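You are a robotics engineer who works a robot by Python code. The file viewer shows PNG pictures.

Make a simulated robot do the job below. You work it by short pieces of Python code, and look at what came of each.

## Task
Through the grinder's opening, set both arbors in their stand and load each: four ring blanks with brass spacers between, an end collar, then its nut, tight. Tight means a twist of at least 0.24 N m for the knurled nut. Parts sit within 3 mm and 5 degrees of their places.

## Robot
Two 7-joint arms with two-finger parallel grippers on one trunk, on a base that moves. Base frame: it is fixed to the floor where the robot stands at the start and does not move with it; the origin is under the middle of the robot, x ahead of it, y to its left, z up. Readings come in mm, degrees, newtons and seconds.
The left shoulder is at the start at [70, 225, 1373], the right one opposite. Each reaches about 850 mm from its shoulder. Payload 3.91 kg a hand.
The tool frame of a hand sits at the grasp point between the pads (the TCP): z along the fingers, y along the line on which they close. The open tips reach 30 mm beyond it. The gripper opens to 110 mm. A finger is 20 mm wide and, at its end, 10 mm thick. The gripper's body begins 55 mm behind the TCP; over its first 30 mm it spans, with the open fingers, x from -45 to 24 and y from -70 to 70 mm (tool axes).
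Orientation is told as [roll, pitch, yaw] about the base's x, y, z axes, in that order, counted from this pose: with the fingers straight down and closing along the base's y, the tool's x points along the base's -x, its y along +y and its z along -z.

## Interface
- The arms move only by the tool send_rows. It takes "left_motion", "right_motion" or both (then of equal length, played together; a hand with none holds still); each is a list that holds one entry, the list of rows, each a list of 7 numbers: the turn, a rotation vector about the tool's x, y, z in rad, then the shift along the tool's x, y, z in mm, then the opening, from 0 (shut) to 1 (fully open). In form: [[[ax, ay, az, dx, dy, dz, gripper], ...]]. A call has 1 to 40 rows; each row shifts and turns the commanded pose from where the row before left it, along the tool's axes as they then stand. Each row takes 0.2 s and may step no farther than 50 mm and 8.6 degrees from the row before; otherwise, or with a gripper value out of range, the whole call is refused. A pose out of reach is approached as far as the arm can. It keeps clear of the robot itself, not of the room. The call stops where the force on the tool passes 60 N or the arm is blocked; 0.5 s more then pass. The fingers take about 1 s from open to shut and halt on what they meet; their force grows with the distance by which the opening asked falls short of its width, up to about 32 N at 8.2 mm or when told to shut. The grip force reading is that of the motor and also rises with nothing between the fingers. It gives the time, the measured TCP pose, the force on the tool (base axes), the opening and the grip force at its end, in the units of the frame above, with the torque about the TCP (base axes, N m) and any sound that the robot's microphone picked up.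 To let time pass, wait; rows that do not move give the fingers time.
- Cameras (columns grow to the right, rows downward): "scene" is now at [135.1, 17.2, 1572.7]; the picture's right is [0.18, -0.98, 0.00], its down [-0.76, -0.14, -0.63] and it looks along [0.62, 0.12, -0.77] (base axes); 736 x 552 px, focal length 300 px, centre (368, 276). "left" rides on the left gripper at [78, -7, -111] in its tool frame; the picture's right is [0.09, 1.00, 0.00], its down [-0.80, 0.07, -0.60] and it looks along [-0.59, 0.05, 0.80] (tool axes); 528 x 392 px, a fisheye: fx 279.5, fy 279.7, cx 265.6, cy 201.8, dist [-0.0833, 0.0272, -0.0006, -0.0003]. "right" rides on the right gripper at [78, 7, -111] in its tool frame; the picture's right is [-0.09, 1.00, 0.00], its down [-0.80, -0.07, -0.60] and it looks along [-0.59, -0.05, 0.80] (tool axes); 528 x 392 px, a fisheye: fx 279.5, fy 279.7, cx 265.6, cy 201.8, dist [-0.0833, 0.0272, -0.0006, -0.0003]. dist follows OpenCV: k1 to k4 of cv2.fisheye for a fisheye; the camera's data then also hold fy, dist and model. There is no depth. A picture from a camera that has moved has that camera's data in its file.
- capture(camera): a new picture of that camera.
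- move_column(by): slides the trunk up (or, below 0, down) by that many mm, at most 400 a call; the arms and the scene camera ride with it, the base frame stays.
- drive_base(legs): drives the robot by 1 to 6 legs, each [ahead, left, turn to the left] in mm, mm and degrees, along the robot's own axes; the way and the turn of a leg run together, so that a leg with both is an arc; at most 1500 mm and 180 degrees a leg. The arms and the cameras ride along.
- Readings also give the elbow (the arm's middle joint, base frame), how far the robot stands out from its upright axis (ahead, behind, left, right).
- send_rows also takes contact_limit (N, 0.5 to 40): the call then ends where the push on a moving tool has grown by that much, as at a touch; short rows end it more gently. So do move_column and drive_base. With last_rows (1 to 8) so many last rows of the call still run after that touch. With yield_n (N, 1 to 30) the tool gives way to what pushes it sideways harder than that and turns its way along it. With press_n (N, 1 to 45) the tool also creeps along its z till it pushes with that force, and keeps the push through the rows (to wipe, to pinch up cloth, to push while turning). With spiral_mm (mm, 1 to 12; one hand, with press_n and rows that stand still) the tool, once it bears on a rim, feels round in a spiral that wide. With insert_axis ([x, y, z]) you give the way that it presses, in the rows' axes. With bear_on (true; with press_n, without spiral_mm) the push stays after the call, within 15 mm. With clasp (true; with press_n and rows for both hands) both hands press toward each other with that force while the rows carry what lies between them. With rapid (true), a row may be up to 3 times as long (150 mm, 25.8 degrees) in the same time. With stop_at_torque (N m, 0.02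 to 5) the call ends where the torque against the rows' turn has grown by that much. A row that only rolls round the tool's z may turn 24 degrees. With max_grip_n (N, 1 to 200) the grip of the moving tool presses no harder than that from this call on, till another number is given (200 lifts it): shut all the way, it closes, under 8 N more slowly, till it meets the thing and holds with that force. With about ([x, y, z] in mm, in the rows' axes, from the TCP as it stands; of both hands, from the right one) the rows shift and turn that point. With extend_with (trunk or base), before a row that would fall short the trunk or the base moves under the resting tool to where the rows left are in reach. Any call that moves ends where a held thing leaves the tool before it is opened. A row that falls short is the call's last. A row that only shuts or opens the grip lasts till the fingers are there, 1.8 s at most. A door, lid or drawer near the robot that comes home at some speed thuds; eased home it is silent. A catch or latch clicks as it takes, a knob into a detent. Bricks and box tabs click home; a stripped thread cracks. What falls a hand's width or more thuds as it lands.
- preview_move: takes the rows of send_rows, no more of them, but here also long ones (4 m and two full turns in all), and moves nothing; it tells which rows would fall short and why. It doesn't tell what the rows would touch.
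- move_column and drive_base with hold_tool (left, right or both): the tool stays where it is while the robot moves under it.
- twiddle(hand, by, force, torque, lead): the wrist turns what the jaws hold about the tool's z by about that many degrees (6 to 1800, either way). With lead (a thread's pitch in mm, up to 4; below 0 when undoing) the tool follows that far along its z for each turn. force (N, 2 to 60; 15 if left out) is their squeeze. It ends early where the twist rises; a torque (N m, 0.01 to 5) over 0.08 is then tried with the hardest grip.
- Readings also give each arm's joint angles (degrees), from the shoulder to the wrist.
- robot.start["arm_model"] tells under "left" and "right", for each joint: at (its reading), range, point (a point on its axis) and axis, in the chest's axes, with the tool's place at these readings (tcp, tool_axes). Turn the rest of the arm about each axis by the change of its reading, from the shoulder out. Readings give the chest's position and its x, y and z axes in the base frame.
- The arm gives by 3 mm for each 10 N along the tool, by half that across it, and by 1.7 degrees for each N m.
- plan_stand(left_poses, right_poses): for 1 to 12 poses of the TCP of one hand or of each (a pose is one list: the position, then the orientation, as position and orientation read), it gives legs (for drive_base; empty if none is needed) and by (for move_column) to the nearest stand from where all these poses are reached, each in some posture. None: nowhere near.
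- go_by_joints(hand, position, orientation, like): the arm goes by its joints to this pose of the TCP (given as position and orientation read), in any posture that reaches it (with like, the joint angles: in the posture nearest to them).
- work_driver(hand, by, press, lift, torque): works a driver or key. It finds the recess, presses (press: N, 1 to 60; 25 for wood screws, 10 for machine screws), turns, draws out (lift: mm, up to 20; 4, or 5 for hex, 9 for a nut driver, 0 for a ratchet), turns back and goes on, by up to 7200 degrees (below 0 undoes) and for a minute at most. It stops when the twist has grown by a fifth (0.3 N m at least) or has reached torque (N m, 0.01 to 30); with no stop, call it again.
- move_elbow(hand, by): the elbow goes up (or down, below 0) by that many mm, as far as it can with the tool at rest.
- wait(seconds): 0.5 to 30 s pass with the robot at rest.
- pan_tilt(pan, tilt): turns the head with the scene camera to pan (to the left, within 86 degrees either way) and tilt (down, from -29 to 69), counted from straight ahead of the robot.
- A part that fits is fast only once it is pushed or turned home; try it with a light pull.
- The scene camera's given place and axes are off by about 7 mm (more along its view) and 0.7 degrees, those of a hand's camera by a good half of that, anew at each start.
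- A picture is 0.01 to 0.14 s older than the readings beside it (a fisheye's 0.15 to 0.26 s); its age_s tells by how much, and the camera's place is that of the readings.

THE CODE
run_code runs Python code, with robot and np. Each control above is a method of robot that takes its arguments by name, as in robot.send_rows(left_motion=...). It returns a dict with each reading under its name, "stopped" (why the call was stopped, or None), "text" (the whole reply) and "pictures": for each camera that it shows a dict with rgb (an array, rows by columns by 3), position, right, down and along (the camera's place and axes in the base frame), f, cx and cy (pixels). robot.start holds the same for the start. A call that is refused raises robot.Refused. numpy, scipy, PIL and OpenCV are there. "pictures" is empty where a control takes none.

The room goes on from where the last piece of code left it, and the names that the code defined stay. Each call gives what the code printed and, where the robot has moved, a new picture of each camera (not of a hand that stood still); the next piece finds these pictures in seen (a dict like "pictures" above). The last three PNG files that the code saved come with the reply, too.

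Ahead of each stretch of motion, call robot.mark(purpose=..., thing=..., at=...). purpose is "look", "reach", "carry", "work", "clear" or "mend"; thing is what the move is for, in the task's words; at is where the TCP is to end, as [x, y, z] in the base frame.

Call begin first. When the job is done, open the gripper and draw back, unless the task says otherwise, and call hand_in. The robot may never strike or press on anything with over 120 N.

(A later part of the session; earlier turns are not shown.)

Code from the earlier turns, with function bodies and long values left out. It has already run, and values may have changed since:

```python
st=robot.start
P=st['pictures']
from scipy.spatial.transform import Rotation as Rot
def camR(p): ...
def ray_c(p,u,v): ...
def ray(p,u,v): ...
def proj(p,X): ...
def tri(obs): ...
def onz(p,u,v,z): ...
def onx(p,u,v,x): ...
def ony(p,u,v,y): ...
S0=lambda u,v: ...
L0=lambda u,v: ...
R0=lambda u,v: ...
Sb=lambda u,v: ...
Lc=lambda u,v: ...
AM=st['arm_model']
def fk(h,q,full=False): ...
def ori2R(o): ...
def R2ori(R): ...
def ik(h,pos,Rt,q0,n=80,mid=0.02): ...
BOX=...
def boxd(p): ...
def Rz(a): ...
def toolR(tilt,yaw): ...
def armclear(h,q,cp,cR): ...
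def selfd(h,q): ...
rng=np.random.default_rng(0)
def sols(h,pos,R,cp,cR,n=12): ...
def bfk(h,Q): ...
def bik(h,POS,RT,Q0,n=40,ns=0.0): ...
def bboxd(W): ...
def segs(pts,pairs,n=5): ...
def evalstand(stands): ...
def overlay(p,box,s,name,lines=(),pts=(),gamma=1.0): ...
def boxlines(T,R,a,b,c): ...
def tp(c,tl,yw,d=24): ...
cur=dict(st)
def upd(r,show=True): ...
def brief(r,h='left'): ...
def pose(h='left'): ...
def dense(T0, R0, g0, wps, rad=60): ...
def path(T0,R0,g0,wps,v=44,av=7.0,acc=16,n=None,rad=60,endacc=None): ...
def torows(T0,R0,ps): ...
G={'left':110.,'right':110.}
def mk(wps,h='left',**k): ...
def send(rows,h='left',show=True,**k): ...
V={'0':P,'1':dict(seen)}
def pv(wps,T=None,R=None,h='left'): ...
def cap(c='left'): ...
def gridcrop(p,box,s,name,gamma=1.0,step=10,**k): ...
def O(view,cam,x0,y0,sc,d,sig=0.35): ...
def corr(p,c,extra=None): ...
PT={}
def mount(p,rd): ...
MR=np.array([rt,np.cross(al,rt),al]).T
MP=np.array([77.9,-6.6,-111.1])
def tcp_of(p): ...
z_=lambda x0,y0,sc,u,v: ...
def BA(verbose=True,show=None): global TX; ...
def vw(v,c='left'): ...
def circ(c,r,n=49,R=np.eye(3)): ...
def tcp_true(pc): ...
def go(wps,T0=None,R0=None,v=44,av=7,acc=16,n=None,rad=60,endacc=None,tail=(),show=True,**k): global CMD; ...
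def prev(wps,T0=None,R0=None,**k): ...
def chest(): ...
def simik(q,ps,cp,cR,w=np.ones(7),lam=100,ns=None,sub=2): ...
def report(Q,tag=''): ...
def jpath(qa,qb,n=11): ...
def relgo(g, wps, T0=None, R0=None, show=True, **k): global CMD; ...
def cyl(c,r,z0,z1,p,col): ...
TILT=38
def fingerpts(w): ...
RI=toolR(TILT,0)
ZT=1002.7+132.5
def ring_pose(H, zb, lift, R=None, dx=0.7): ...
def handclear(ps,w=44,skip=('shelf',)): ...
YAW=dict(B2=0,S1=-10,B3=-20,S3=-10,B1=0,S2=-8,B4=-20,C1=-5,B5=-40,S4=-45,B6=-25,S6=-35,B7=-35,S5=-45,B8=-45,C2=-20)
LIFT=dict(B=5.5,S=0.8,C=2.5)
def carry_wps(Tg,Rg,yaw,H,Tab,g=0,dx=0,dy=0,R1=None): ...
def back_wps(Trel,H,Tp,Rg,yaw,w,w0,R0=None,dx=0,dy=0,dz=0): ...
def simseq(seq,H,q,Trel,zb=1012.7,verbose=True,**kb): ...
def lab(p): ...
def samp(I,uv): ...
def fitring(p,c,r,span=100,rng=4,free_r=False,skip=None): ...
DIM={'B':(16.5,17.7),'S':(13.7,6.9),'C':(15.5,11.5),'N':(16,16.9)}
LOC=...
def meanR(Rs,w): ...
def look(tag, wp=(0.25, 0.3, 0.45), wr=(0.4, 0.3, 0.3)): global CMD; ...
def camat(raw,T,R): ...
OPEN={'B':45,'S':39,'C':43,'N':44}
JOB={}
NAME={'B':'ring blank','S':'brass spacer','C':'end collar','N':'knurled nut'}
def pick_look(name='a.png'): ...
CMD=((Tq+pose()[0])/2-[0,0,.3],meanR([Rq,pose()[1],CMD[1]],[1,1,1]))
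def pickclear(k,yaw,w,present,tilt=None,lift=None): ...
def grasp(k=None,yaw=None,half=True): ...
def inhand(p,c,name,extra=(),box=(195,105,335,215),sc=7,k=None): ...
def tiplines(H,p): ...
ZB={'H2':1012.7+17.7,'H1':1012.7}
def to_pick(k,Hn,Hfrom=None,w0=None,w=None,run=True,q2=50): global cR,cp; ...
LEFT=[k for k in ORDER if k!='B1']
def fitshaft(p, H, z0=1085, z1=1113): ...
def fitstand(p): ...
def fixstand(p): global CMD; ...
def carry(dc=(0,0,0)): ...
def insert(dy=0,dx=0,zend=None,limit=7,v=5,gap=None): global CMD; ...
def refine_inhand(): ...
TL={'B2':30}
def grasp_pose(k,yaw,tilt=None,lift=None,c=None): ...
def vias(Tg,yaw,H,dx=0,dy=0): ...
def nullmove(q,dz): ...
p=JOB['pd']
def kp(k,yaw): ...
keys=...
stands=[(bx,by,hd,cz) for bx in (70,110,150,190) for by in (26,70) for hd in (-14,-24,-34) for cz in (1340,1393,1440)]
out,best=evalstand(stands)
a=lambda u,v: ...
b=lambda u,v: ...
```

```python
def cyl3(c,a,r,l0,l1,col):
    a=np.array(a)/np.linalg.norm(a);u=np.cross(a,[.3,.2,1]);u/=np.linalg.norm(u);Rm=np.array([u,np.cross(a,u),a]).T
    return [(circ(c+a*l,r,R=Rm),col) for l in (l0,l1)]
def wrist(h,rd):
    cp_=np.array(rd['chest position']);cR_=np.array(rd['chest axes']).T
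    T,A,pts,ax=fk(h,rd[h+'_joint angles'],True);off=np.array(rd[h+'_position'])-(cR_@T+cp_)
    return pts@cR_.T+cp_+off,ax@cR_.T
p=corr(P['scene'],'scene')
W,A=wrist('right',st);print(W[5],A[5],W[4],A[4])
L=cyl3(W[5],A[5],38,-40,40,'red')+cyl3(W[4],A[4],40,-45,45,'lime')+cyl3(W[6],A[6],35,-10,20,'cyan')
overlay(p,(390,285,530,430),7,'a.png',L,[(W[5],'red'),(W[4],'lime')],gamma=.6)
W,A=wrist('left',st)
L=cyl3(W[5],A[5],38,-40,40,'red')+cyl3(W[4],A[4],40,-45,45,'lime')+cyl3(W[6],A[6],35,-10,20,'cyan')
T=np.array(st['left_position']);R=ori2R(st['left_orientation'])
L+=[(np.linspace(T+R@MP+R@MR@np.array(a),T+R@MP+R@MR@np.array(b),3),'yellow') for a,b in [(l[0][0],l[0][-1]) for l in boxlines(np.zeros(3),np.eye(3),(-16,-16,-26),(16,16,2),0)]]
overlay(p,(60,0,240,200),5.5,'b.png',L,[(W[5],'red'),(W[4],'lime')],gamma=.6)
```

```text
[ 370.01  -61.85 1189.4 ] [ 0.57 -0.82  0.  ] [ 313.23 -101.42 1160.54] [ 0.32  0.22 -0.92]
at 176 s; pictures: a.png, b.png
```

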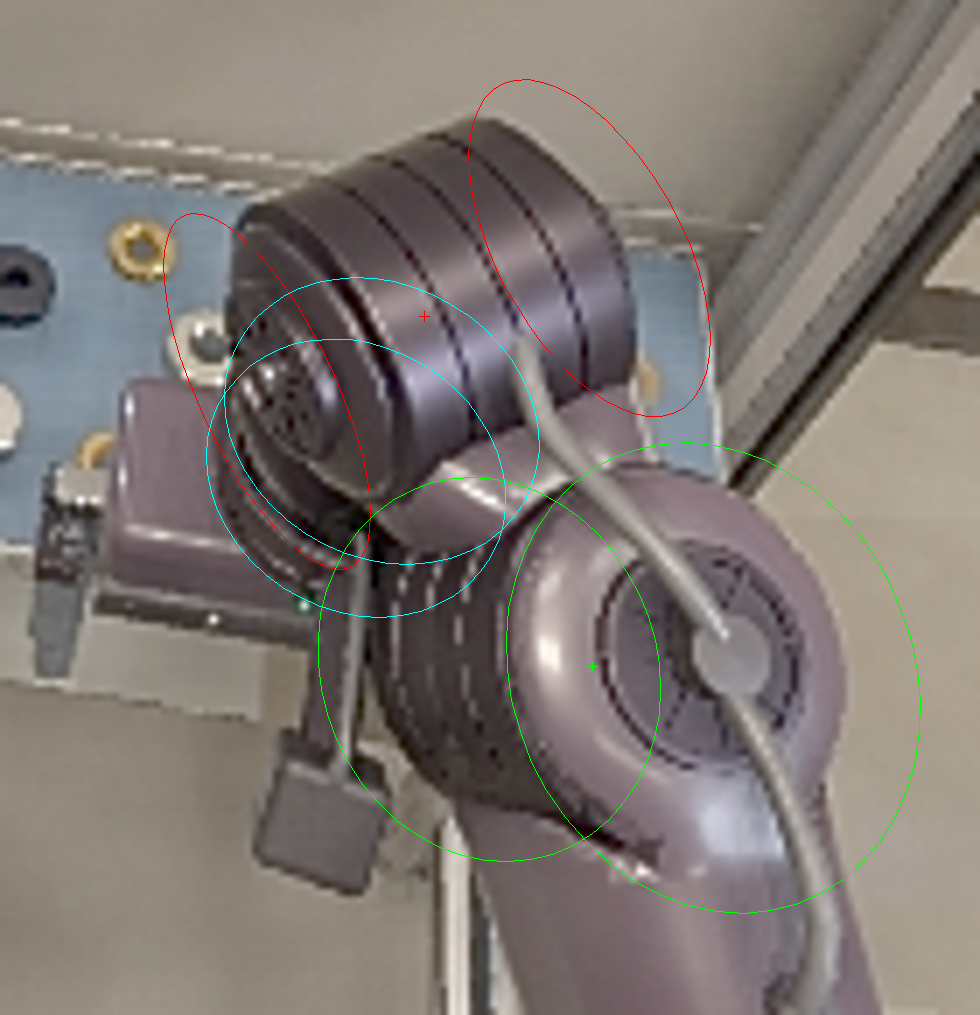

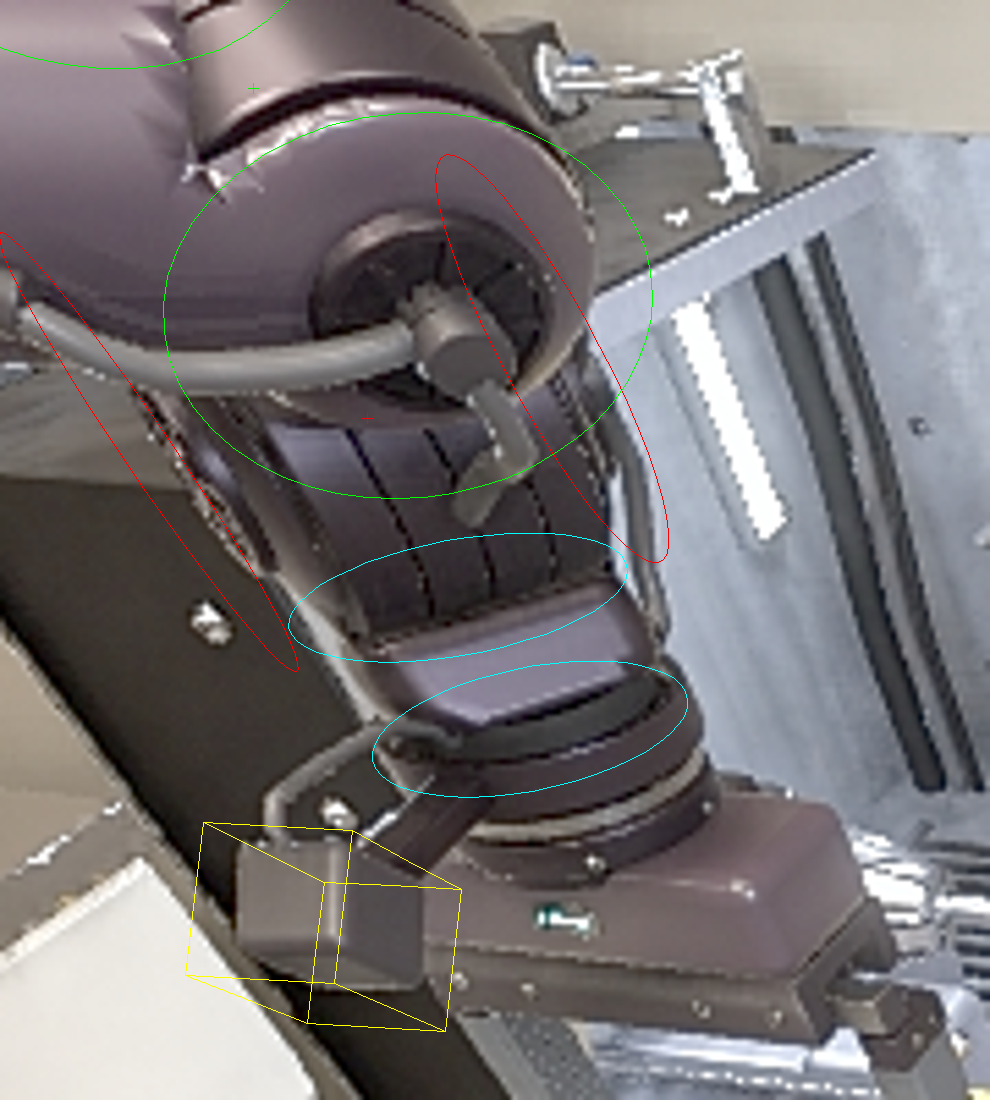

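```python
BOX['door']=([668,632,0],[1500,1200,1388]);BOX['upper']=([1170,-400,1380],[1500,1200,2200]);BOX['guard']=([980,300,1000],[1300,460,1350])
NL=4.0
def nut_pose(k,yaw,c=None):
    c=LOC[k] if c is None else c;return np.array([c[0],c[1],779.5+NL+30]),toolR(0,yaw)
cp,cR=chest();Trel,Rrel=CMD;yn=-40
Tg,Rg=nut_pose('N2',yn);Tp=Tg+[0,0,30]
wn=[(Trel-Rrel@[0,0,40]+[-18,0,0],Rrel,40,25),([630,365,1135],toolR(34,-8),44,80),([550,250,1050],toolR(28,-20),44,80),([525,40,920],toolR(10,-34),44,80),(Tp,Rg,44)]
ps=path(Trel,Rrel,40,wn,v=14);Q=simik(cur['left_joint angles'],ps,cp,cR);report(Q,'to nut');print(handclear(ps[5:]))
def simdrive(q,T,R,a,b,n=20):
    out=[]
    for u in np.linspace(0,1,n):
        x,y,h,z=np.array(a)*(1-u)+np.array(b)*u;q=simik(q,[(T,R,0)],np.array([x,y,z]),Rz(h))[-1];out.append(q)
    return np.array(out)
A0=(69,26,-13.8,1393)
for B0 in ((115,60,-32,1440),(130,50,-28,1440),(130,70,-34,1440)):
    Qd=simdrive(Q[-1],Tp,Rg,A0,B0[:3]+(1393,));Qd=np.vstack([Qd,simdrive(Qd[-1],Tp,Rg,B0[:3]+(1393,),B0,5)]);cp=np.array([B0[0],B0[1],B0[3]],float);cR=Rz(B0[2]);report(Qd,'drive '+str(B0))
    for tv in (10,25):
        Tab=np.array([805.3,400.8,1134+10+NL+30])
        wc=[(Tg,Rg,0,1),(Tg+[0,0,40],Rg,0,25),([560,60,930],toolR(tv*.4,-30),0,80),([580,262,1060],toolR(tv,-12),0,80),([670,360,1160],toolR(tv*.7,0),0,80),(Tab+[-20,-3,18],toolR(0,10),0,30),(Tab,toolR(0,10),0,1),(Tab-[0,0,24],toolR(0,10),0)]
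        ps=path(Tp,Rg,0,wc,v=14);Qc=simik(Qd[-1],ps,cp,cR);report(Qc,'   carry %d'%tv);print('      ',handclear(ps[8:],34))
```

```text
to nut end [ 35.   2. -50.  52. -64. -59.  77.] min margin 3 j5 max j2 71 clear 110 elbow [ 367.  182. 1155.]
(50, 'tray', [566.0, 265.0, 1062.0])
drive (115, 60, -32, 1440) end [ 23.  17. -47.  65. -57. -56.  86.] min margin 13 j5 max j2 17 clear 91 elbow [ 434.  209. 1178.]
   carry 10 end [-66. 106.  48.  55. -78.  17. 112.] min margin 0 j5 max j2 106 clear 72 elbow [ 521.  404. 1470.]
       (23, 'wallR', [637.0, 323.0, 1122.0])
   carry 25 end [-44. 132. -25.  72. -15.  47. 159.] min margin 7 j2 max j2 140 clear 95 elbow [ 536.  327. 1569.]
       (32, 'wallR', [637.0, 323.0, 1122.0])
drive (130, 50, -28, 1440) end [ 23.  15. -50.  66. -57. -57.  85.] min margin 13 j5 max j2 15 clear 76 elbow [ 434.  210. 1175.]
   carry 10 end [-66. 110.  46.  57. -76.  18. 114.] min margin 0 j5 max j2 110 clear 72 elbow [ 521.  408. 1476.]
       (23, 'wallR', [637.0, 323.0, 1122.0])
   carry 25 end [-46. 134. -19.  73. -21.  45. 155.] min margin 9 j2 max j2 138 clear 95 elbow [ 536.  338. 1569.]
       (32, 'wallR', [637.0, 323.0, 1122.0])
drive (130, 70, -34, 1440) end [ 21.  17. -46.  68. -57. -57.  89.] min margin 12 j5 max j2 17 clear 87 elbow [ 449.  214. 1175.]
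   carry 10 end [-66.  98.  55.  61. -82.   8. 113.] min margin 0 j5 max j2 98 clear 70 elbow [ 522.  430. 1455.]
       (23, 'wallR', [637.0, 323.0, 1122.0])
   carry 25 end [-39. 134. -33.  78.  -9.  44. 163.] min margin 3 j2 max j2 144 clear 92 elbow [ 550.  325. 1586.]
       (32, 'wallR', [637.0, 323.0, 1122.0])
at 176 s; pictures: none, as the robot has not moved
```

```python
def allsols(pos,R,cp,cR,n=150):
    rg=np.array(AM['left']['range']);Q0=rg[:,0]+(rg[:,1]-rg[:,0])*rng.uniform(.1,.9,(n,7))
    Q,e,pts,T=bik('left',np.tile(cR.T@(np.array(pos)-cp),(n,1)),np.tile(cR.T@R,(n,1,1)),Q0,n=50,ns=8)
    ok=e<1;Q,pts=Q[ok],pts[ok];mg=np.minimum(Q-rg[:,0],rg[:,1]-Q)[:,:6].min(1);W=pts@cR.T+cp;cl=bboxd(segs(W,((1,3),(3,4),(4,5))))
    out=[]
    for i in np.argsort(-mg):
        if all(np.abs(Q[i]-o)[:6].max()>28 for o in out): out.append(Q[i]);print('    ',Q[i].round(),'mg %.0f clear %.0f'%(mg[i],cl[i]),'elbow',W[i,3].round(),'j5',W[i,4].round())
        if len(out)>=4: break
for B0 in ((115,60,-32,1440),(130,50,-20,1440)):
    cp=np.array([B0[0],B0[1],B0[3]],float);cR=Rz(B0[2]);print(B0)
    for pos in ([805,401,1165],[804,521,1165]): print('  ',pos);allsols(pos,toolR(0,0),cp,cR)
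```

```text
(115, 60, -32, 1440)
   [805, 401, 1165]
     [-41. 122.  -8.  67. -46.  41. 127.] mg 25 clear 120 elbow [ 524.  368. 1547.] j5 [ 776.  361. 1412.]
     [ 109.   30.  118.   62.   63.   32. -154.] mg 21 clear 93 elbow [ 580.  229. 1516.] j5 [ 769.  419. 1418.]
     [133.  41. 144.  73.   7.  48. 165.] mg 3 clear 134 elbow [ 543.  295. 1579.] j5 [ 751.  387. 1405.]
     [ 112.   74. -127.   54.  -81.   14.  101.] mg 3 clear 145 elbow [ 519.  406. 1466.] j5 [ 802.  383. 1428.]
   [804, 521, 1165]
     [ 106.   56.  127.   33.   65.   47. -155.] mg 19 clear 90 elbow [ 554.  352. 1474.] j5 [ 755.  544. 1407.]
     [-48. 121. -25.  53. -23.  56. 131.] mg 18 clear 111 elbow [ 529.  373. 1526.] j5 [ 763.  474. 1397.]
     [  50.   52.   21.   28.   71. -102.  -93.] mg 13 clear 111 elbow [ 543.  339. 1340.] j5 [ 808.  448. 1340.]
     [  40.   53.   59.   34.  -64. -105.   24.] mg 10 clear 82 elbow [ 519.  367. 1322.] j5 [ 738.  550. 1335.]
(130, 50, -20, 1440)
   [805, 401, 1165]
     [ 106.   19.  124.   56.   64.   35. -149.] mg 20 clear 114 elbow [ 560.  251. 1509.] j5 [ 769.  423. 1417.]
     [-56. 137.   4.  65. -39.  46. 134.] mg 10 clear 120 elbow [ 519.  363. 1548.] j5 [ 768.  363. 1407.]
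     [ 106.   55. -129.   50.  -76.   23.  105.] mg 8 clear 133 elbow [ 519.  399. 1480.] j5 [ 797.  372. 1424.]
     [  37.   25.   28.   69.    3. -112.  -19.] mg 3 clear 109 elbow [ 479.  303. 1237.] j5 [ 739.  378. 1326.]
   [804, 521, 1165]
     [ 62.  39.  11.  24.  67. -98. -87.] mg 17 clear 111 elbow [ 533.  347. 1351.] j5 [ 801.  447. 1345.]
     [  55.   46.   37.   29.  -64. -100.   28.] mg 15 clear 77 elbow [ 507.  388. 1339.] j5 [ 739.  555. 1341.]
     [  46.   38.   41.   46.  -36. -105.    1.] mg 10 clear 109 elbow [ 499.  362. 1294.] j5 [ 732.  523. 1335.]
     [  42.   37.   33.   51.    1. -105.  -29.] mg 10 clear 111 elbow [ 492.  356. 1280.] j5 [ 741.  486. 1335.]
at 176 s; pictures: none, as the robot has not moved
```

```python
def simcycle(k,q,H,zb,dx=0,dy=0):
    Tg,Rg=grasp_pose(k,YAW[k],lift=LIFT[k[0]]);Tab=ring_pose(H,ZT+10,LIFT[k[0]]);Tl=ring_pose(H,zb,LIFT[k[0]])
    ps=path(Tg,Rg,0,carry_wps(Tg,Rg,YAW[k],H,Tab,dx=dx,dy=dy)+[(Tl,RI,0)],v=14);return simik(q,ps,cp,cR),ps
for B0 in ((115,60,-32,1438),(100,60,-32,1438),(100,45,-30,1438)):
    cp=np.array([B0[0],B0[1],B0[3]],float);cR=Rz(B0[2]);print(B0)
    for k in ('B5','S5','B8'):
        Tg,Rg=grasp_pose(k,YAW[k],lift=LIFT[k[0]])
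        for seed in ([10,15,-45,75,15,-30,35],):
            q,e=ik('left',cR.T@(Tg-cp),cR.T@Rg,seed);Q,ps=simcycle(k,q,PT['H1'],1040);report(Q,' %s %s e=%.0f self %.0f'%(k,q.round(),e,min(selfd('left',x) for x in Q)))
    print('   nut');allsols([804,521,1170],toolR(0,-20),cp,cR,80)
```

```text
(115, 60, -32, 1438)
 B5 [-14.  35. -44.  87.  15. -24.  38.] e=0 self 106 end [-46. 117. -47.  77.  28.  -0. 150.] min margin 6 j2 max j2 141 clear 111 elbow [ 516.  396. 1514.]
 S5 [ 22.  -1. -49.  40.   7. -25.  34.] e=0 self 79 end [-55.  63.  46.  75. -36.  -5.  79.] min margin 0 j1 max j2 68 clear 106 elbow [ 356.  496. 1358.]
 B8 [ 12.   9. -50.  59.  10. -30.  33.] e=0 self 86 end [-56.  63.  47.  75. -37.  -5.  79.] min margin 0 j1 max j2 74 clear 106 elbow [ 356.  497. 1360.]
   nut
     [-46. 122. -28.  53. -20.  57. 113.] mg 20 clear 111 elbow [ 529.  371. 1531.] j5 [ 761.  475. 1401.]
     [-50. 126. -40.  55.   8.  58. 136.] mg 16 clear 111 elbow [ 536.  355. 1535.] j5 [ 746.  495. 1400.]
     [-51. 116.  -8.  45. -48.  53.  90.] mg 15 clear 111 elbow [ 529.  383. 1505.] j5 [ 783.  465. 1406.]
     [125.  53. 134.  52.  27.  56. 151.] mg 13 clear 111 elbow [ 544.  348. 1526.] j5 [ 742.  511. 1402.]
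(100, 60, -32, 1438)
 B5 [-13.  35. -43.  86.  13. -24.  39.] e=0 self 119 end [-46. 115. -43.  73.  25.   2. 148.] min margin 7 j2 max j2 140 clear 111 elbow [ 499.  401. 1508.]
 S5 [ 25.  -2. -48.  36.   5. -23.  34.] e=0 self 83 end [-55.  68.  42.  72. -34.  -3.  82.] min margin 0 j1 max j2 68 clear 108 elbow [ 360.  494. 1369.]
 B8 [ 13.   9. -49.  57.   8. -29.  33.] e=0 self 96 end [-56.  68.  44.  72. -35.  -3.  82.] min margin 0 j1 max j2 71 clear 108 elbow [ 359.  494. 1370.]
   nut
     [ 48.  61.  43.  21. -65. -96.   8.] mg 19 clear 76 elbow [ 510.  384. 1361.] j5 [ 738.  556. 1353.]
     [  54.   52.   22.   26.   62.  -99. -104.] mg 16 clear 111 elbow [ 533.  336. 1348.] j5 [ 797.  447. 1349.]
     [-52. 122. -28.  49. -10.  60. 121.] mg 14 clear 111 elbow [ 523.  363. 1519.] j5 [ 753.  480. 1397.]
     [  37.   49.   35.   44.   32. -105.  -77.] mg 10 clear 111 elbow [ 506.  345. 1299.] j5 [ 764.  460. 1341.]
(100, 45, -30, 1438)
 B5 [-13.  36. -43.  86.  12. -23.  39.] e=0 self 124 end [-47. 114. -39.  71.  23.   5. 146.] min margin 8 j2 max j2 139 clear 111 elbow [ 487.  402. 1502.]
 S5 [ 24.  -1. -49.  38.   5. -23.  34.] e=0 self 83 end [-55.  72.  38.  69. -31.   1.  85.] min margin 0 j1 max j2 72 clear 109 elbow [ 365.  484. 1381.]
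 B8 [ 13.  10. -50.  59.   7. -29.  33.] e=0 self 95 end [-56.  72.  40.  69. -32.   0.  85.] min margin 0 j1 max j2 74 clear 109 elbow [ 364.  485. 1382.]
   nut
     [ 56.  51.  22.  25.  53. -97. -97.] mg 18 clear 111 elbow [ 527.  331. 1352.] j5 [ 788.  448. 1351.]
     [ 48.  58.  43.  25. -53. -97.  -4.] mg 18 clear 90 elbow [ 504.  371. 1351.] j5 [ 732.  542. 1351.]
     [  41.   49.   35.   41.   24. -102.  -71.] mg 13 clear 111 elbow [ 504.  338. 1307.] j5 [ 758.  464. 1344.]
     [  40.   49.   48.   42.  -22. -103.  -32.] mg 12 clear 111 elbow [ 499.  346. 1306.] j5 [ 732.  505. 1344.]
at 176 s; pictures: none, as the robot has not moved
```

```python
RG=np.array(AM['left']['range'])
def bsim(Q,ps,CP,CR,its=3):
    Q=Q.copy();N=len(Q);mg=np.full(N,1e9);err=np.zeros(N);cl=np.full(N,1e9);sing=np.full(N,1e9);sd=np.full(N,1e9)
    for p,R,g in ps:
        POS=np.einsum('nji,nj->ni',CR,p-CP);RT=CR.transpose(0,2,1)@R
        for it in range(its):
            T,A,pts,ax=bfk('left',Q);e=np.hstack([POS-T,200*Rot.from_matrix(RT@A.transpose(0,2,1)).as_rotvec()])
            J=np.concatenate([np.cross(ax,T[:,None]-pts),200*ax],2).transpose(0,2,1)
            dq=np.degrees(np.einsum('nji,nj->ni',J,np.linalg.solve(J@J.transpose(0,2,1)+100*np.eye(6),e[...,None])[...,0]))
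            Q=np.clip(Q+np.clip(dq,-20,20),RG[:,0],RG[:,1])
        err=np.maximum(err,np.linalg.norm(e,axis=1));mg=np.minimum(mg,np.minimum(Q-RG[:,0],RG[:,1]-Q).min(1));sing=np.minimum(sing,np.abs(Q[:,1]-90))
        cl=np.minimum(cl,bboxd(np.einsum('nij,nkj->nki',CR,segs(pts,((1,3),(3,4))))+CP[:,None]))
        sg=segs(pts,((3,4),(4,5),(5,6)));sd=np.minimum(sd,np.linalg.norm(np.maximum(np.maximum(np.array([-100,-120,-900])-sg,sg-np.array([120,120,80])),0),axis=-1).min(1))
    return Q,mg,err,cl,sing,sd
stands=[(bx,by,hd,cz) for bx in (69,100,130) for by in (26,) for hd in (-8,-14,-20) for cz in (1340,1365,1393,1420)]
CP=np.array([[b[0],b[1],b[3]] for b in stands],float);CR=np.array([Rz(b[2]) for b in stands]);H=PT['H1'];res={}
for k in ('B5','S5','S6','B8'):
    Tg,Rg=grasp_pose(k,YAW[k],lift=LIFT[k[0]]);Tab=ring_pose(H,ZT+10,3);Tl=ring_pose(H,1013,3)
    ps=path(Tg,Rg,0,carry_wps(Tg,Rg,YAW[k],H,Tab)+[(Tl,RI,0)],v=16)[::-1]
    Q0,e,_,_=bik('left',np.einsum('nji,nj->ni',CR,Tl-CP),CR.transpose(0,2,1)@RI,np.tile([28,50,0,55,-45,-28,55.],(len(CP),1)))
    res[k]=bsim(Q0,ps,CP,CR)
for i,b in enumerate(stands): print(b,' | '.join('%s mg%3.0f e%3.0f cl%4.0f sg%3.0f sd%4.0f j4 %3.0f'%(k,r[1][i],r[2][i],r[3][i],r[4][i],r[5][i],r[0][i,3]) for k,r in res.items() if k in('B5','S5','S6')))
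```

```text
(69, 26, -8, 1340) B5 mg  0 e 11 cl  89 sg 31 sd 163 j4  97 | S5 mg  0 e 11 cl  89 sg 31 sd 125 j4  42 | S6 mg  0 e 11 cl  89 sg 31 sd 112 j4  56
(69, 26, -8, 1365) B5 mg  0 e  2 cl  91 sg 35 sd 148 j4  92 | S5 mg  0 e  2 cl  91 sg 35 sd 115 j4  32 | S6 mg  0 e  2 cl  91 sg 35 sd  88 j4  49
(69, 26, -8, 1393) B5 mg  6 e  0 cl  93 sg 35 sd 145 j4  86 | S5 mg  0 e 45 cl  93 sg 35 sd 107 j4   8 | S6 mg  6 e  0 cl  93 sg 35 sd  76 j4  38
(69, 26, -8, 1420) B5 mg 12 e  0 cl  96 sg 35 sd 143 j4  79 | S5 mg  0 e 24 cl  96 sg 35 sd 102 j4   2 | S6 mg  0 e  0 cl  96 sg 35 sd  69 j4  22
(69, 26, -14, 1340) B5 mg  0 e 10 cl  88 sg 27 sd 162 j4 100 | S5 mg  0 e 10 cl  88 sg 27 sd 129 j4  51 | S6 mg  0 e 10 cl  88 sg 27 sd 121 j4  63
(69, 26, -14, 1365) B5 mg  0 e  4 cl  91 sg 27 sd 151 j4  95 | S5 mg  0 e  4 cl  91 sg 27 sd 113 j4  44 | S6 mg  0 e  4 cl  91 sg 27 sd  93 j4  56
(69, 26, -14, 1393) B5 mg  5 e  0 cl  93 sg 27 sd 146 j4  89 | S5 mg  5 e  0 cl  93 sg 27 sd 105 j4  32 | S6 mg  5 e  0 cl  93 sg 27 sd  72 j4  47
(69, 26, -14, 1420) B5 mg 12 e  0 cl  96 sg 28 sd 146 j4  83 | S5 mg  2 e  3 cl  96 sg 28 sd 100 j4   9 | S6 mg  8 e  0 cl  96 sg 28 sd  64 j4  35
(69, 26, -20, 1340) B5 mg  0 e 17 cl  93 sg 18 sd 164 j4 104 | S5 mg  0 e 18 cl  93 sg 18 sd 139 j4  59 | S6 mg  0 e 17 cl  93 sg 18 sd 125 j4  68
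(69, 26, -20, 1365) B5 mg  0 e  9 cl  95 sg 19 sd 151 j4  99 | S5 mg  0 e  9 cl  95 sg 18 sd 116 j4  53 | S6 mg  0 e  9 cl  95 sg 18 sd  99 j4  62
(69, 26, -20, 1393) B5 mg  2 e  0 cl  97 sg 20 sd 143 j4  93 | S5 mg  2 e  0 cl  97 sg 20 sd 100 j4  43 | S6 mg  2 e  0 cl  97 sg 20 sd  69 j4  54
(69, 26, -20, 1420) B5 mg 10 e  0 cl  99 sg 21 sd 146 j4  86 | S5 mg  9 e  0 cl  99 sg 21 sd  97 j4  31 | S6 mg 10 e  0 cl  99 sg 21 sd  57 j4  44
(100, 26, -8, 1340) B5 mg  0 e 12 cl  85 sg 28 sd 138 j4 101 | S5 mg  0 e 12 cl  85 sg 28 sd 114 j4  50 | S6 mg  0 e 12 cl  85 sg 28 sd 106 j4  61
(100, 26, -8, 1365) B5 mg  0 e  5 cl  87 sg 33 sd 129 j4  96 | S5 mg  0 e  5 cl  87 sg 33 sd  98 j4  43 | S6 mg  0 e  5 cl  87 sg 33 sd  76 j4  54
(100, 26, -8, 1393) B5 mg  4 e  0 cl  90 sg 33 sd 124 j4  90 | S5 mg  4 e  0 cl  90 sg 33 sd  88 j4  30 | S6 mg  4 e  0 cl  90 sg 33 sd  54 j4  45
(100, 26, -8, 1420) B5 mg 10 e  0 cl  92 sg 33 sd 125 j4  84 | S5 mg  0 e 89 cl  92 sg 33 sd  82 j4   4 | S6 mg  4 e  0 cl  92 sg 33 sd  46 j4  33
(100, 26, -14, 1340) B5 mg  0 e 13 cl  88 sg 23 sd 138 j4 104 | S5 mg  0 e 13 cl  88 sg 23 sd 122 j4  58 | S6 mg  0 e 13 cl  88 sg 23 sd 110 j4  67
(100, 26, -14, 1365) B5 mg  0 e  8 cl  90 sg 24 sd 127 j4  99 | S5 mg  0 e  8 cl  90 sg 24 sd  99 j4  51 | S6 mg  0 e  8 cl  90 sg 24 sd  80 j4  60
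(100, 26, -14, 1393) B5 mg  2 e  0 cl  92 sg 25 sd 119 j4  93 | S5 mg  2 e  0 cl  92 sg 25 sd  83 j4  42 | S6 mg  2 e  0 cl  92 sg 25 sd  49 j4  52
(100, 26, -14, 1420) B5 mg  9 e  0 cl  95 sg 26 sd 121 j4  87 | S5 mg  8 e  0 cl  95 sg 26 sd  78 j4  29 | S6 mg  9 e  0 cl  95 sg 26 sd  38 j4  42
(100, 26, -20, 1340) B5 mg  0 e 20 cl  96 sg 14 sd 141 j4 107 | S5 mg  0 e 20 cl  96 sg 14 sd 132 j4  65 | S6 mg  0 e 20 cl  96 sg 14 sd 105 j4  72
(100, 26, -20, 1365) B5 mg  0 e 11 cl  97 sg 16 sd 127 j4 102 | S5 mg  0 e 11 cl  97 sg 16 sd 104 j4  59 | S6 mg  0 e 11 cl  97 sg 16 sd  73 j4  65
(100, 26, -20, 1393) B5 mg  0 e  0 cl  98 sg 19 sd 115 j4  96 | S5 mg  0 e  0 cl  98 sg 19 sd  77 j4  51 | S6 mg  0 e  0 cl  98 sg 19 sd  42 j4  58
(100, 26, -20, 1420) B5 mg  8 e  0 cl  99 sg 21 sd 120 j4  90 | S5 mg  7 e  0 cl  99 sg 21 sd  73 j4  41 | S6 mg  8 e  0 cl  99 sg 21 sd  30 j4  49
(130, 26, -8, 1340) B5 mg  0 e 12 cl  84 sg 25 sd 115 j4 105 | S5 mg  0 e 12 cl  84 sg 25 sd 105 j4  57 | S6 mg  0 e 11 cl  84 sg 25 sd  98 j4  65
(130, 26, -8, 1365) B5 mg  0 e  6 cl  86 sg 29 sd 104 j4  99 | S5 mg  0 e  6 cl  86 sg 29 sd  82 j4  50 | S6 mg  0 e  6 cl  86 sg 29 sd  62 j4  58
(130, 26, -8, 1393) B5 mg  2 e  0 cl  89 sg 30 sd  96 j4  93 | S5 mg  1 e  0 cl  89 sg 30 sd  66 j4  40 | S6 mg  2 e  0 cl  89 sg 30 sd  30 j4  49
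(130, 26, -8, 1420) B5 mg  9 e  0 cl  91 sg 30 sd  98 j4  87 | S5 mg  3 e  0 cl  91 sg 30 sd  60 j4  26 | S6 mg  5 e  0 cl  91 sg 30 sd  20 j4  39
(130, 26, -14, 1340) B5 mg  0 e 17 cl  91 sg 19 sd 117 j4 107 | S5 mg  0 e 17 cl  91 sg 19 sd 114 j4  64 | S6 mg  0 e 17 cl  91 sg 19 sd  89 j4  70
(130, 26, -14, 1365) B5 mg  0 e 10 cl  92 sg 20 sd 104 j4 102 | S5 mg  0 e 10 cl  92 sg 20 sd  85 j4  57 | S6 mg  0 e 10 cl  92 sg 20 sd  57 j4  63
(130, 26, -14, 1393) B5 mg  0 e  1 cl  94 sg 22 sd  93 j4  96 | S5 mg  0 e  1 cl  94 sg 22 sd  59 j4  49 | S6 mg  0 e  0 cl  94 sg 22 sd  22 j4  55
(130, 26, -14, 1420) B5 mg  7 e  0 cl  95 sg 24 sd  96 j4  90 | S5 mg  7 e  0 cl  95 sg 24 sd  54 j4  38 | S6 mg  7 e  0 cl  95 sg 24 sd   8 j4  46
(130, 26, -20, 1340) B5 mg  0 e 19 cl  96 sg 17 sd 118 j4 110 | S5 mg  0 e 19 cl  96 sg 17 sd 116 j4  70 | S6 mg  0 e 19 cl  96 sg 17 sd  76 j4  74
(130, 26, -20, 1365) B5 mg  0 e 10 cl  97 sg 19 sd 105 j4 105 | S5 mg  0 e 10 cl  97 sg 19 sd  88 j4  64 | S6 mg  0 e 10 cl  97 sg 19 sd  36 j4  68
(130, 26, -20, 1393) B5 mg  0 e  0 cl  98 sg 21 sd  92 j4  99 | S5 mg  0 e  0 cl  98 sg 21 sd  55 j4  56 | S6 mg  0 e  0 cl  98 sg 21 sd   1 j4  60
(130, 26, -20, 1420) B5 mg  7 e  0 cl  99 sg 23 sd  98 j4  93 | S5 mg  7 e  0 cl  99 sg 23 sd  48 j4  47 | S6 mg  7 e  0 cl  99 sg 23 sd   0 j4  52
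at 176 s; pictures: none, as the robot has not moved
```

```python
def vias(Tg,yaw,H,dx=0,dy=0):
    a=np.array([min(Tg[0],575),Tg[1]+0.35*(250-Tg[1]),905]);b=np.array([572+dx,255+dy,1048]);c=np.array([648+dx,355+0.3*(H[1]-401)+dy,1128])
    return [(a,toolR(TILT+1,yaw*0.85)),(b,toolR(TILT+2,yaw*0.4-8)),(c,toolR(TILT+2,yaw*0.15-6))]
YAW.update(B5=-40,S4=-45,B6=-30,S6=-45,B7=-35,S5=-50,B8=-45,C2=-20);TL['S5']=42
to_pick('B5','H1',Hfrom='H2',q2=48)
BOX['stack']=([787,383,1000],[823,419,1137])
```

```text
B5 s=50 end [ 33.  57. -11.  46. -50. -19.  54.] min margin 14 j5 max j2 72 clear 95 elbow [ 352.  446. 1264.]
   hand (37, 'tray', [545.0, 277.0, 1045.0]) pick clearance (np.float64(15.835719785554238), 'C2')
19 every row is in reach
t 181.2 stop None | pos [519.5, 41.9, 845.1] ori [0.1, -38.2, -39.7] F [0.4, 0.2, -0.4] M [0.01, 0.02, 0.01] w 45.4 gf 0.2
   q [-14.2, 19.3, -22.0, 95.0, -10.6, -35.0, 14.0] elbow [160.1, 328.6, 1113.0] chest [68.9, 26.5, 1392.8]
   >> left joints allow a turn about the tool's z of: [280.0, -80.0]
   err vs cmd [ 1.75 -0.83  1.57] [-0.07 -0.2   0.36]
   look B5pre read-cmd [ 1.75 -0.83  1.57] pic-cmd [-0.29  1.56  0.16]
   fit B5 [526.39  33.41 797.2 ] shift [-2.84  0.31  0.  ]
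at 181 s; pictures: scene, left, a.png
```

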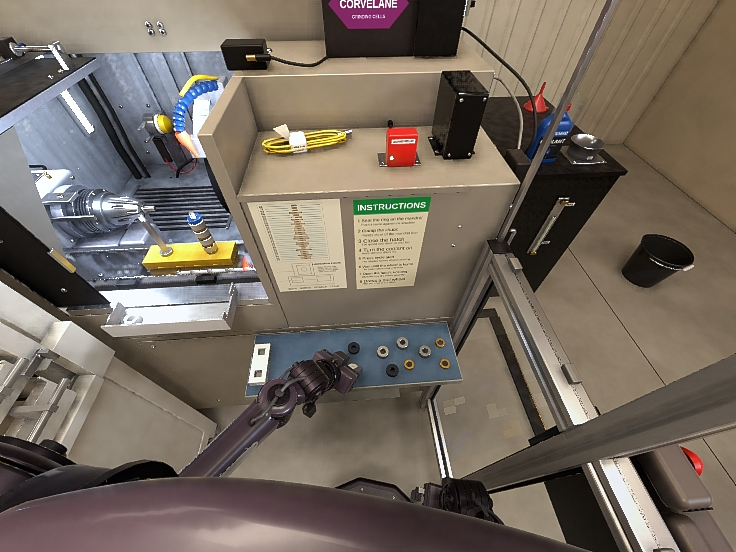

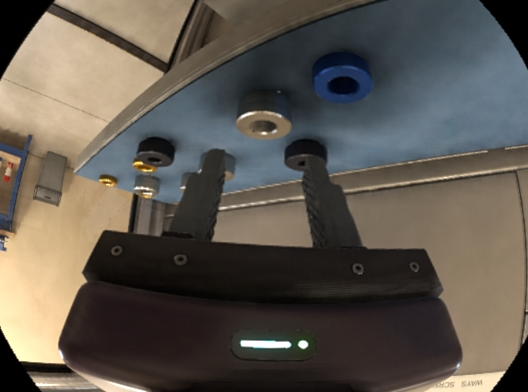

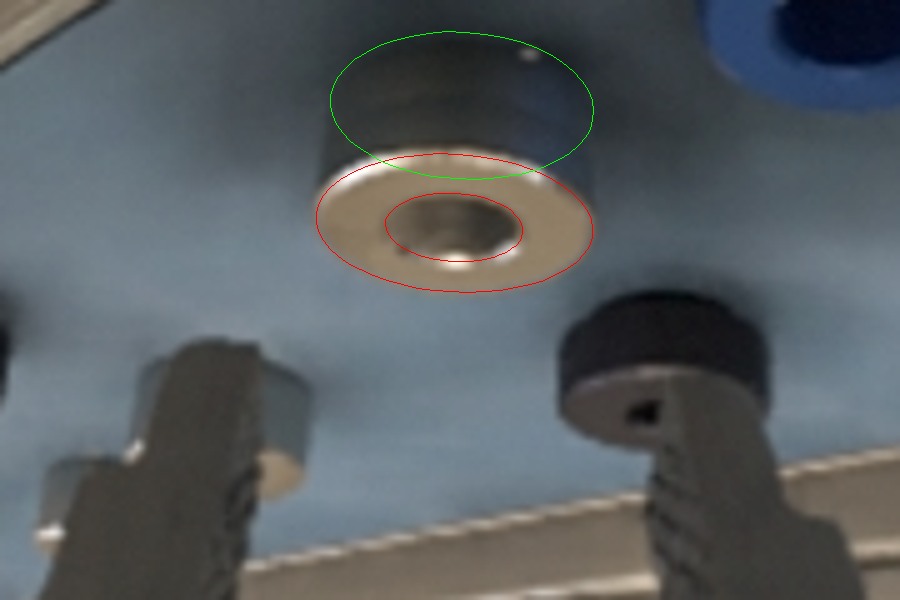

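```python
if grasp() and carry(): refine_inhand()
```

```text
t 183.4 stop None | pos [519.7, 39.6, 814.7] ori [0.0, -38.0, -40.0] F [-0.3, 0.2, 0.1] M [0.05, -0.02, -0.01] w 32.9 gf 32.0
   q [-12.0, 17.9, -23.4, 88.2, -9.5, -30.9, 12.4] elbow [168.2, 321.7, 1111.4] chest [69.0, 26.4, 1392.8]
   >> left joints allow a turn about the tool's z of: [280.0, -80.0]
   err vs cmd [ 1.05 -0.3  -0.1 ] [0. 0. 0.]
   look B5grip read-cmd [ 1.05 -0.3  -0.1 ] pic-cmd [ 0.94  1.2  -0.07]
   grip ok True
   hand (45, 'tray', [584.0, 273.0, 1056.0])
24 every row is in reach
t 188.9 stop None | pos [794.6, 519.7, 1180.6] ori [0.2, -37.9, -0.1] F [0.3, 0.2, -1.0] M [0.0, 0.01, 0.04] w 32.9 gf 31.7
   q [42.0, 62.1, -4.7, 54.9, -67.9, -29.8, 62.2] elbow [360.5, 458.8, 1297.2] chest [71.9, 28.6, 1394.1]
   >> left joints allow a turn about the tool's z of: [250.0, -360.0]
   err vs cmd [ 1.3  -1.17  0.16] [0.16 0.1  0.02]
   look B5above read-cmd [ 1.3  -1.17  0.16] pic-cmd [ 1.55 -2.88  0.45]
   stand shift [-0.1  -0.18  1.75] 65 0.44
   in hand [-2.42 -5.29  0.  ] -> [-0.8  -0.04 -0.73]
at 189 s; pictures: scene, left, b.png
```

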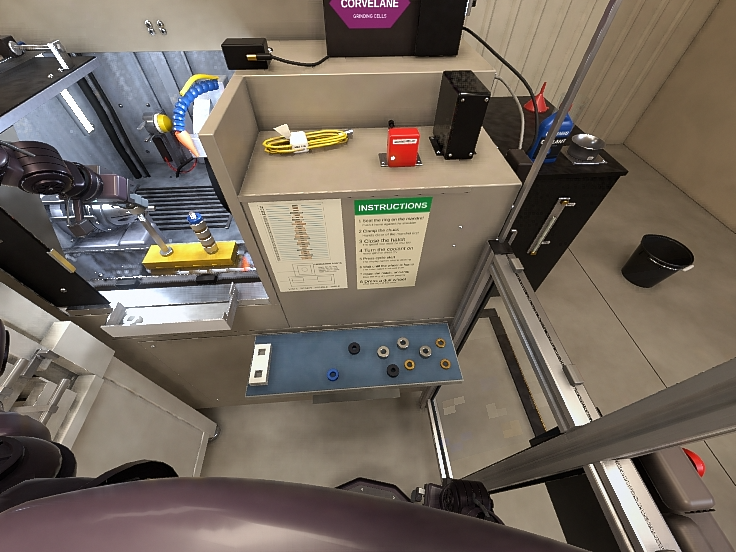

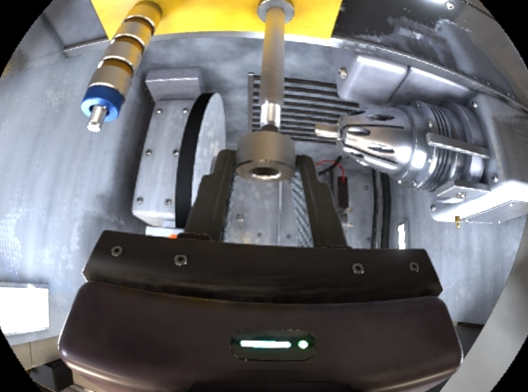

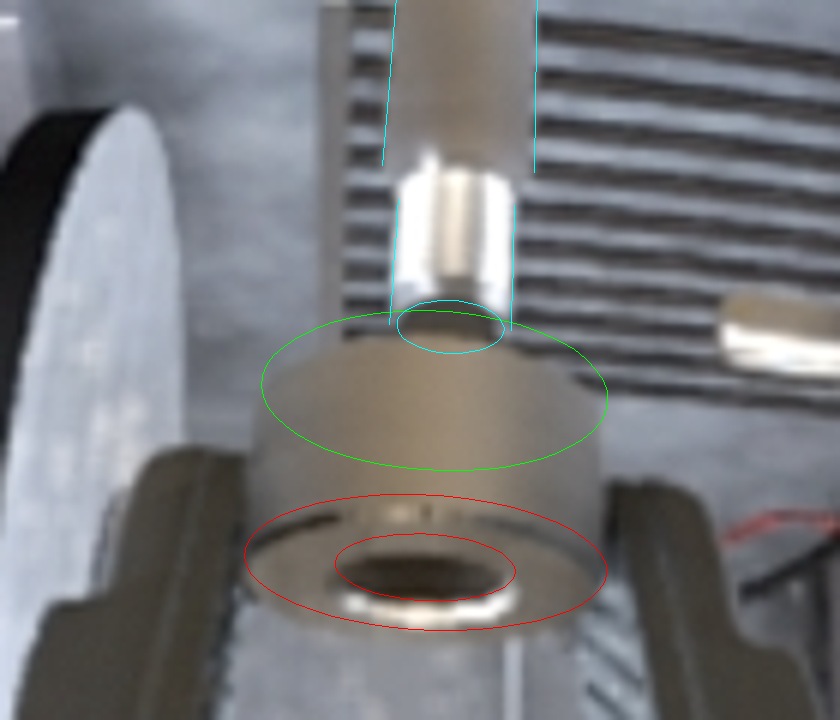

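```python
def refine_inhand():
    p=JOB['pa'];k=JOB['k'];JOB['ct'][1]=0.3;c=CMD[0]+CMD[1]@JOB['ct'];r_,h=DIM[k[0]]
    f=c-p['position'];sl=-f[2]/np.hypot(*f[:2]);f[2]=0;f/=np.linalg.norm(f);a0=np.arctan2(f[1],f[0]);dv=f*.3+[0,0,.7*sl];I=lab(p)
    def arc(cc,r,a):
        U=np.stack([np.cos(a),np.sin(a),0*a],1);X=cc+r*U;uv=proj(p,X);t=proj(p,X+.1*np.stack([-U[:,1],U[:,0],0*a],1))-uv;t/=np.linalg.norm(t,axis=1)[:,None];n=np.stack([t[:,1],-t[:,0]],1)
        return np.sqrt(np.linalg.norm(samp(I,uv+n*.8)-samp(I,uv-n*.8),axis=1)).mean()
    A=a0+np.radians(np.linspace(-55,55,31));g=np.arange(-5,5.01,.1)
    S=[arc(c+a*dv,r_,A)+arc(c+a*dv-[0,0,h],r_,A+np.pi)+.5*arc(c+a*dv,8.2,A+np.pi) for a in g];a=g[int(np.argmax(S))]
    print('   in hand',round(a,1),a*dv);JOB['ct']=JOB['ct']+CMD[1].T@(a*dv)
    inhand(p,CMD[0]+CMD[1]@JOB['ct'],'b.png',tiplines(JOB['H'],p),box=(195,75,335,195),sc=6)
JOB['ct']=JOB['ct']+CMD[1].T@[.8,.04,.73]
refine_inhand()
```

```text
in hand 2.1 [0.63 0.03 0.57]
at 189 s; pictures: b.png
```

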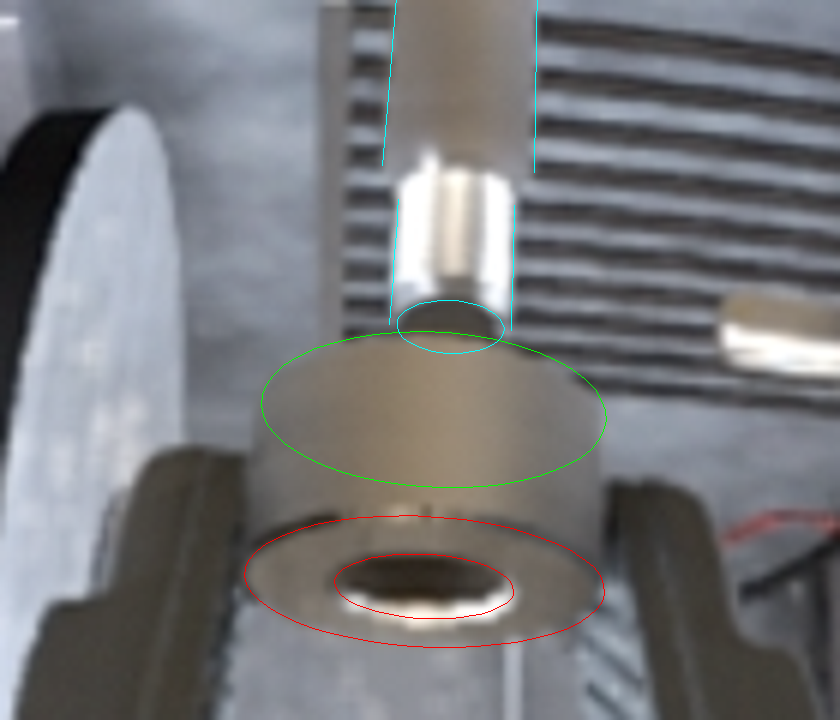

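```python
def to_pick(k,Hn,Hfrom=None,w0=None,w=None,run=True,q2=50):
    global cp,cR
    H=PT[Hn];zb=ZB[Hn]
    cp,cR=chest();w=w or OPEN[k[0]];Hfrom=H if Hfrom is None else PT[Hfrom];lift=LIFT[k[0]]
    Trel,Rrel=CMD;w0=w0 or cur['left_width']+9;R1=toolR(TL.get(k,TILT),0)
    Tg,Rg=grasp_pose(k,YAW[k],lift=lift);Tp=Tg+[0,0,24]-Rg@[0,0,6]
    Tab=ring_pose(H,ZT+12,lift,R1);Tl=ring_pose(H,zb,lift,R1);best=None
    for s_ in (0,15,30,45,60):
        wps=back_wps(Trel,Hfrom,Tp,Rg,YAW[k],w,w0,R0=Rrel,dx=-.7*s_,dy=.5*s_)
        ps=path(Trel,Rrel,w0,wps+[(Tg,Rg,w)],v=14)+path(Tg,Rg,0,carry_wps(Tg,Rg,YAW[k],H,Tab,R1=R1)+[(Tl,R1,0)],v=14)
        Q=simik(cur['left_joint angles'],ps,cp,cR);e=abs(Q[-1,1]-q2)+.03*s_+max(0,Q[:,1].max()-75)
        if best is None or e<best[0]: best=(e,s_,wps,Q,ps)
    e,s_,wps,Q,ps=best;report(Q,'%s s=%d'%(k,s_));hc=handclear(path(Trel,Rrel,w0,wps,v=14)[5:],w);pc=pickclear(k,YAW[k],w,LEFT);print('   hand',hc,'pick clearance',pc,'min j4 %.0f'%Q[:,3].min())
    g=G['left'];G['left']=w0;ok=prev(wps+[(Tg,Rg,w)],acc=12);G['left']=g
    if not(run and ok and hc[0]>12 and pc[0]>4 and Q[:,1].max()<82): print('NOT RUN');return False
    JOB.update(k=k,H=H,Hn=Hn,zb=zb,lift=lift,w=w,tilt=TL.get(k,TILT))
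    robot.mark(purpose='reach',thing=NAME[k[0]],at=Tg.round(1).tolist())
    r=relgo(w0,wps,acc=12,endacc=8)
    pick_look();return True
if insert():
    ZB['H1']=1030.9;to_pick('S4','H1')
```

```text
t 194.9 stop None | pos [791.5, 520.7, 1050.1] ori [0.0, -38.1, 0.0] F [-0.5, 1.1, -1.2] M [0.08, 0.08, -0.01] w 32.9 gf 32.0
   q [29.9, 56.7, -6.7, 49.2, -50.4, -21.3, 53.2] elbow [348.3, 447.3, 1259.6] chest [71.4, 28.8, 1394.1]
   >> left joints allow a turn about the tool's z of: [260.0, -350.0]
   err vs cmd [-1.17  0.16  2.33] [ 0.  -0.1  0. ]
   look B5down read-cmd [-1.17  0.16  2.33] pic-cmd [-1.27  0.61  1.65]
   stand shift [ 0.22  0.39 -0.06] 66 0.22
   ring top [ 803.17  520.82 1032.31] underside 1014.6 seat 1012.7
   seated True
S4 s=60 end [ 32.  56.  -5.  48. -52. -23.  52.] min margin 11 j5 max j2 66 clear 94 elbow [ 351.  444. 1261.]
   hand (40, 'tray', [542.0, 294.0, 1054.0]) pick clearance (np.float64(14.444361525505284), 'N2') min j4 48
24 every row is in reach
t 201.2 stop None | pos [528.2, -116.0, 838.4] ori [0.0, -38.1, -44.9] F [1.3, -0.7, -0.6] M [0.02, 0.02, 0.02] w 38.8 gf 0.0
   q [3.8, 5.8, -39.7, 76.7, -0.3, -38.2, 11.1] elbow [225.9, 234.2, 1093.9] chest [71.3, 25.6, 1391.9]
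   >> left joints allow a turn about the tool's z of: [300.0, -50.0]
   err vs cmd [ 0.43  1.17 -0.53] [-0.07 -0.07  0.1 ]
   look S4pre read-cmd [ 0.43  1.17 -0.53] pic-cmd [-0.56  1.96 -0.87]
   fit S4 [ 536.65 -126.35  786.4 ] shift [-1.71  1.41  0.  ]
at 201 s; pictures: scene, left, c.png, a.png
```

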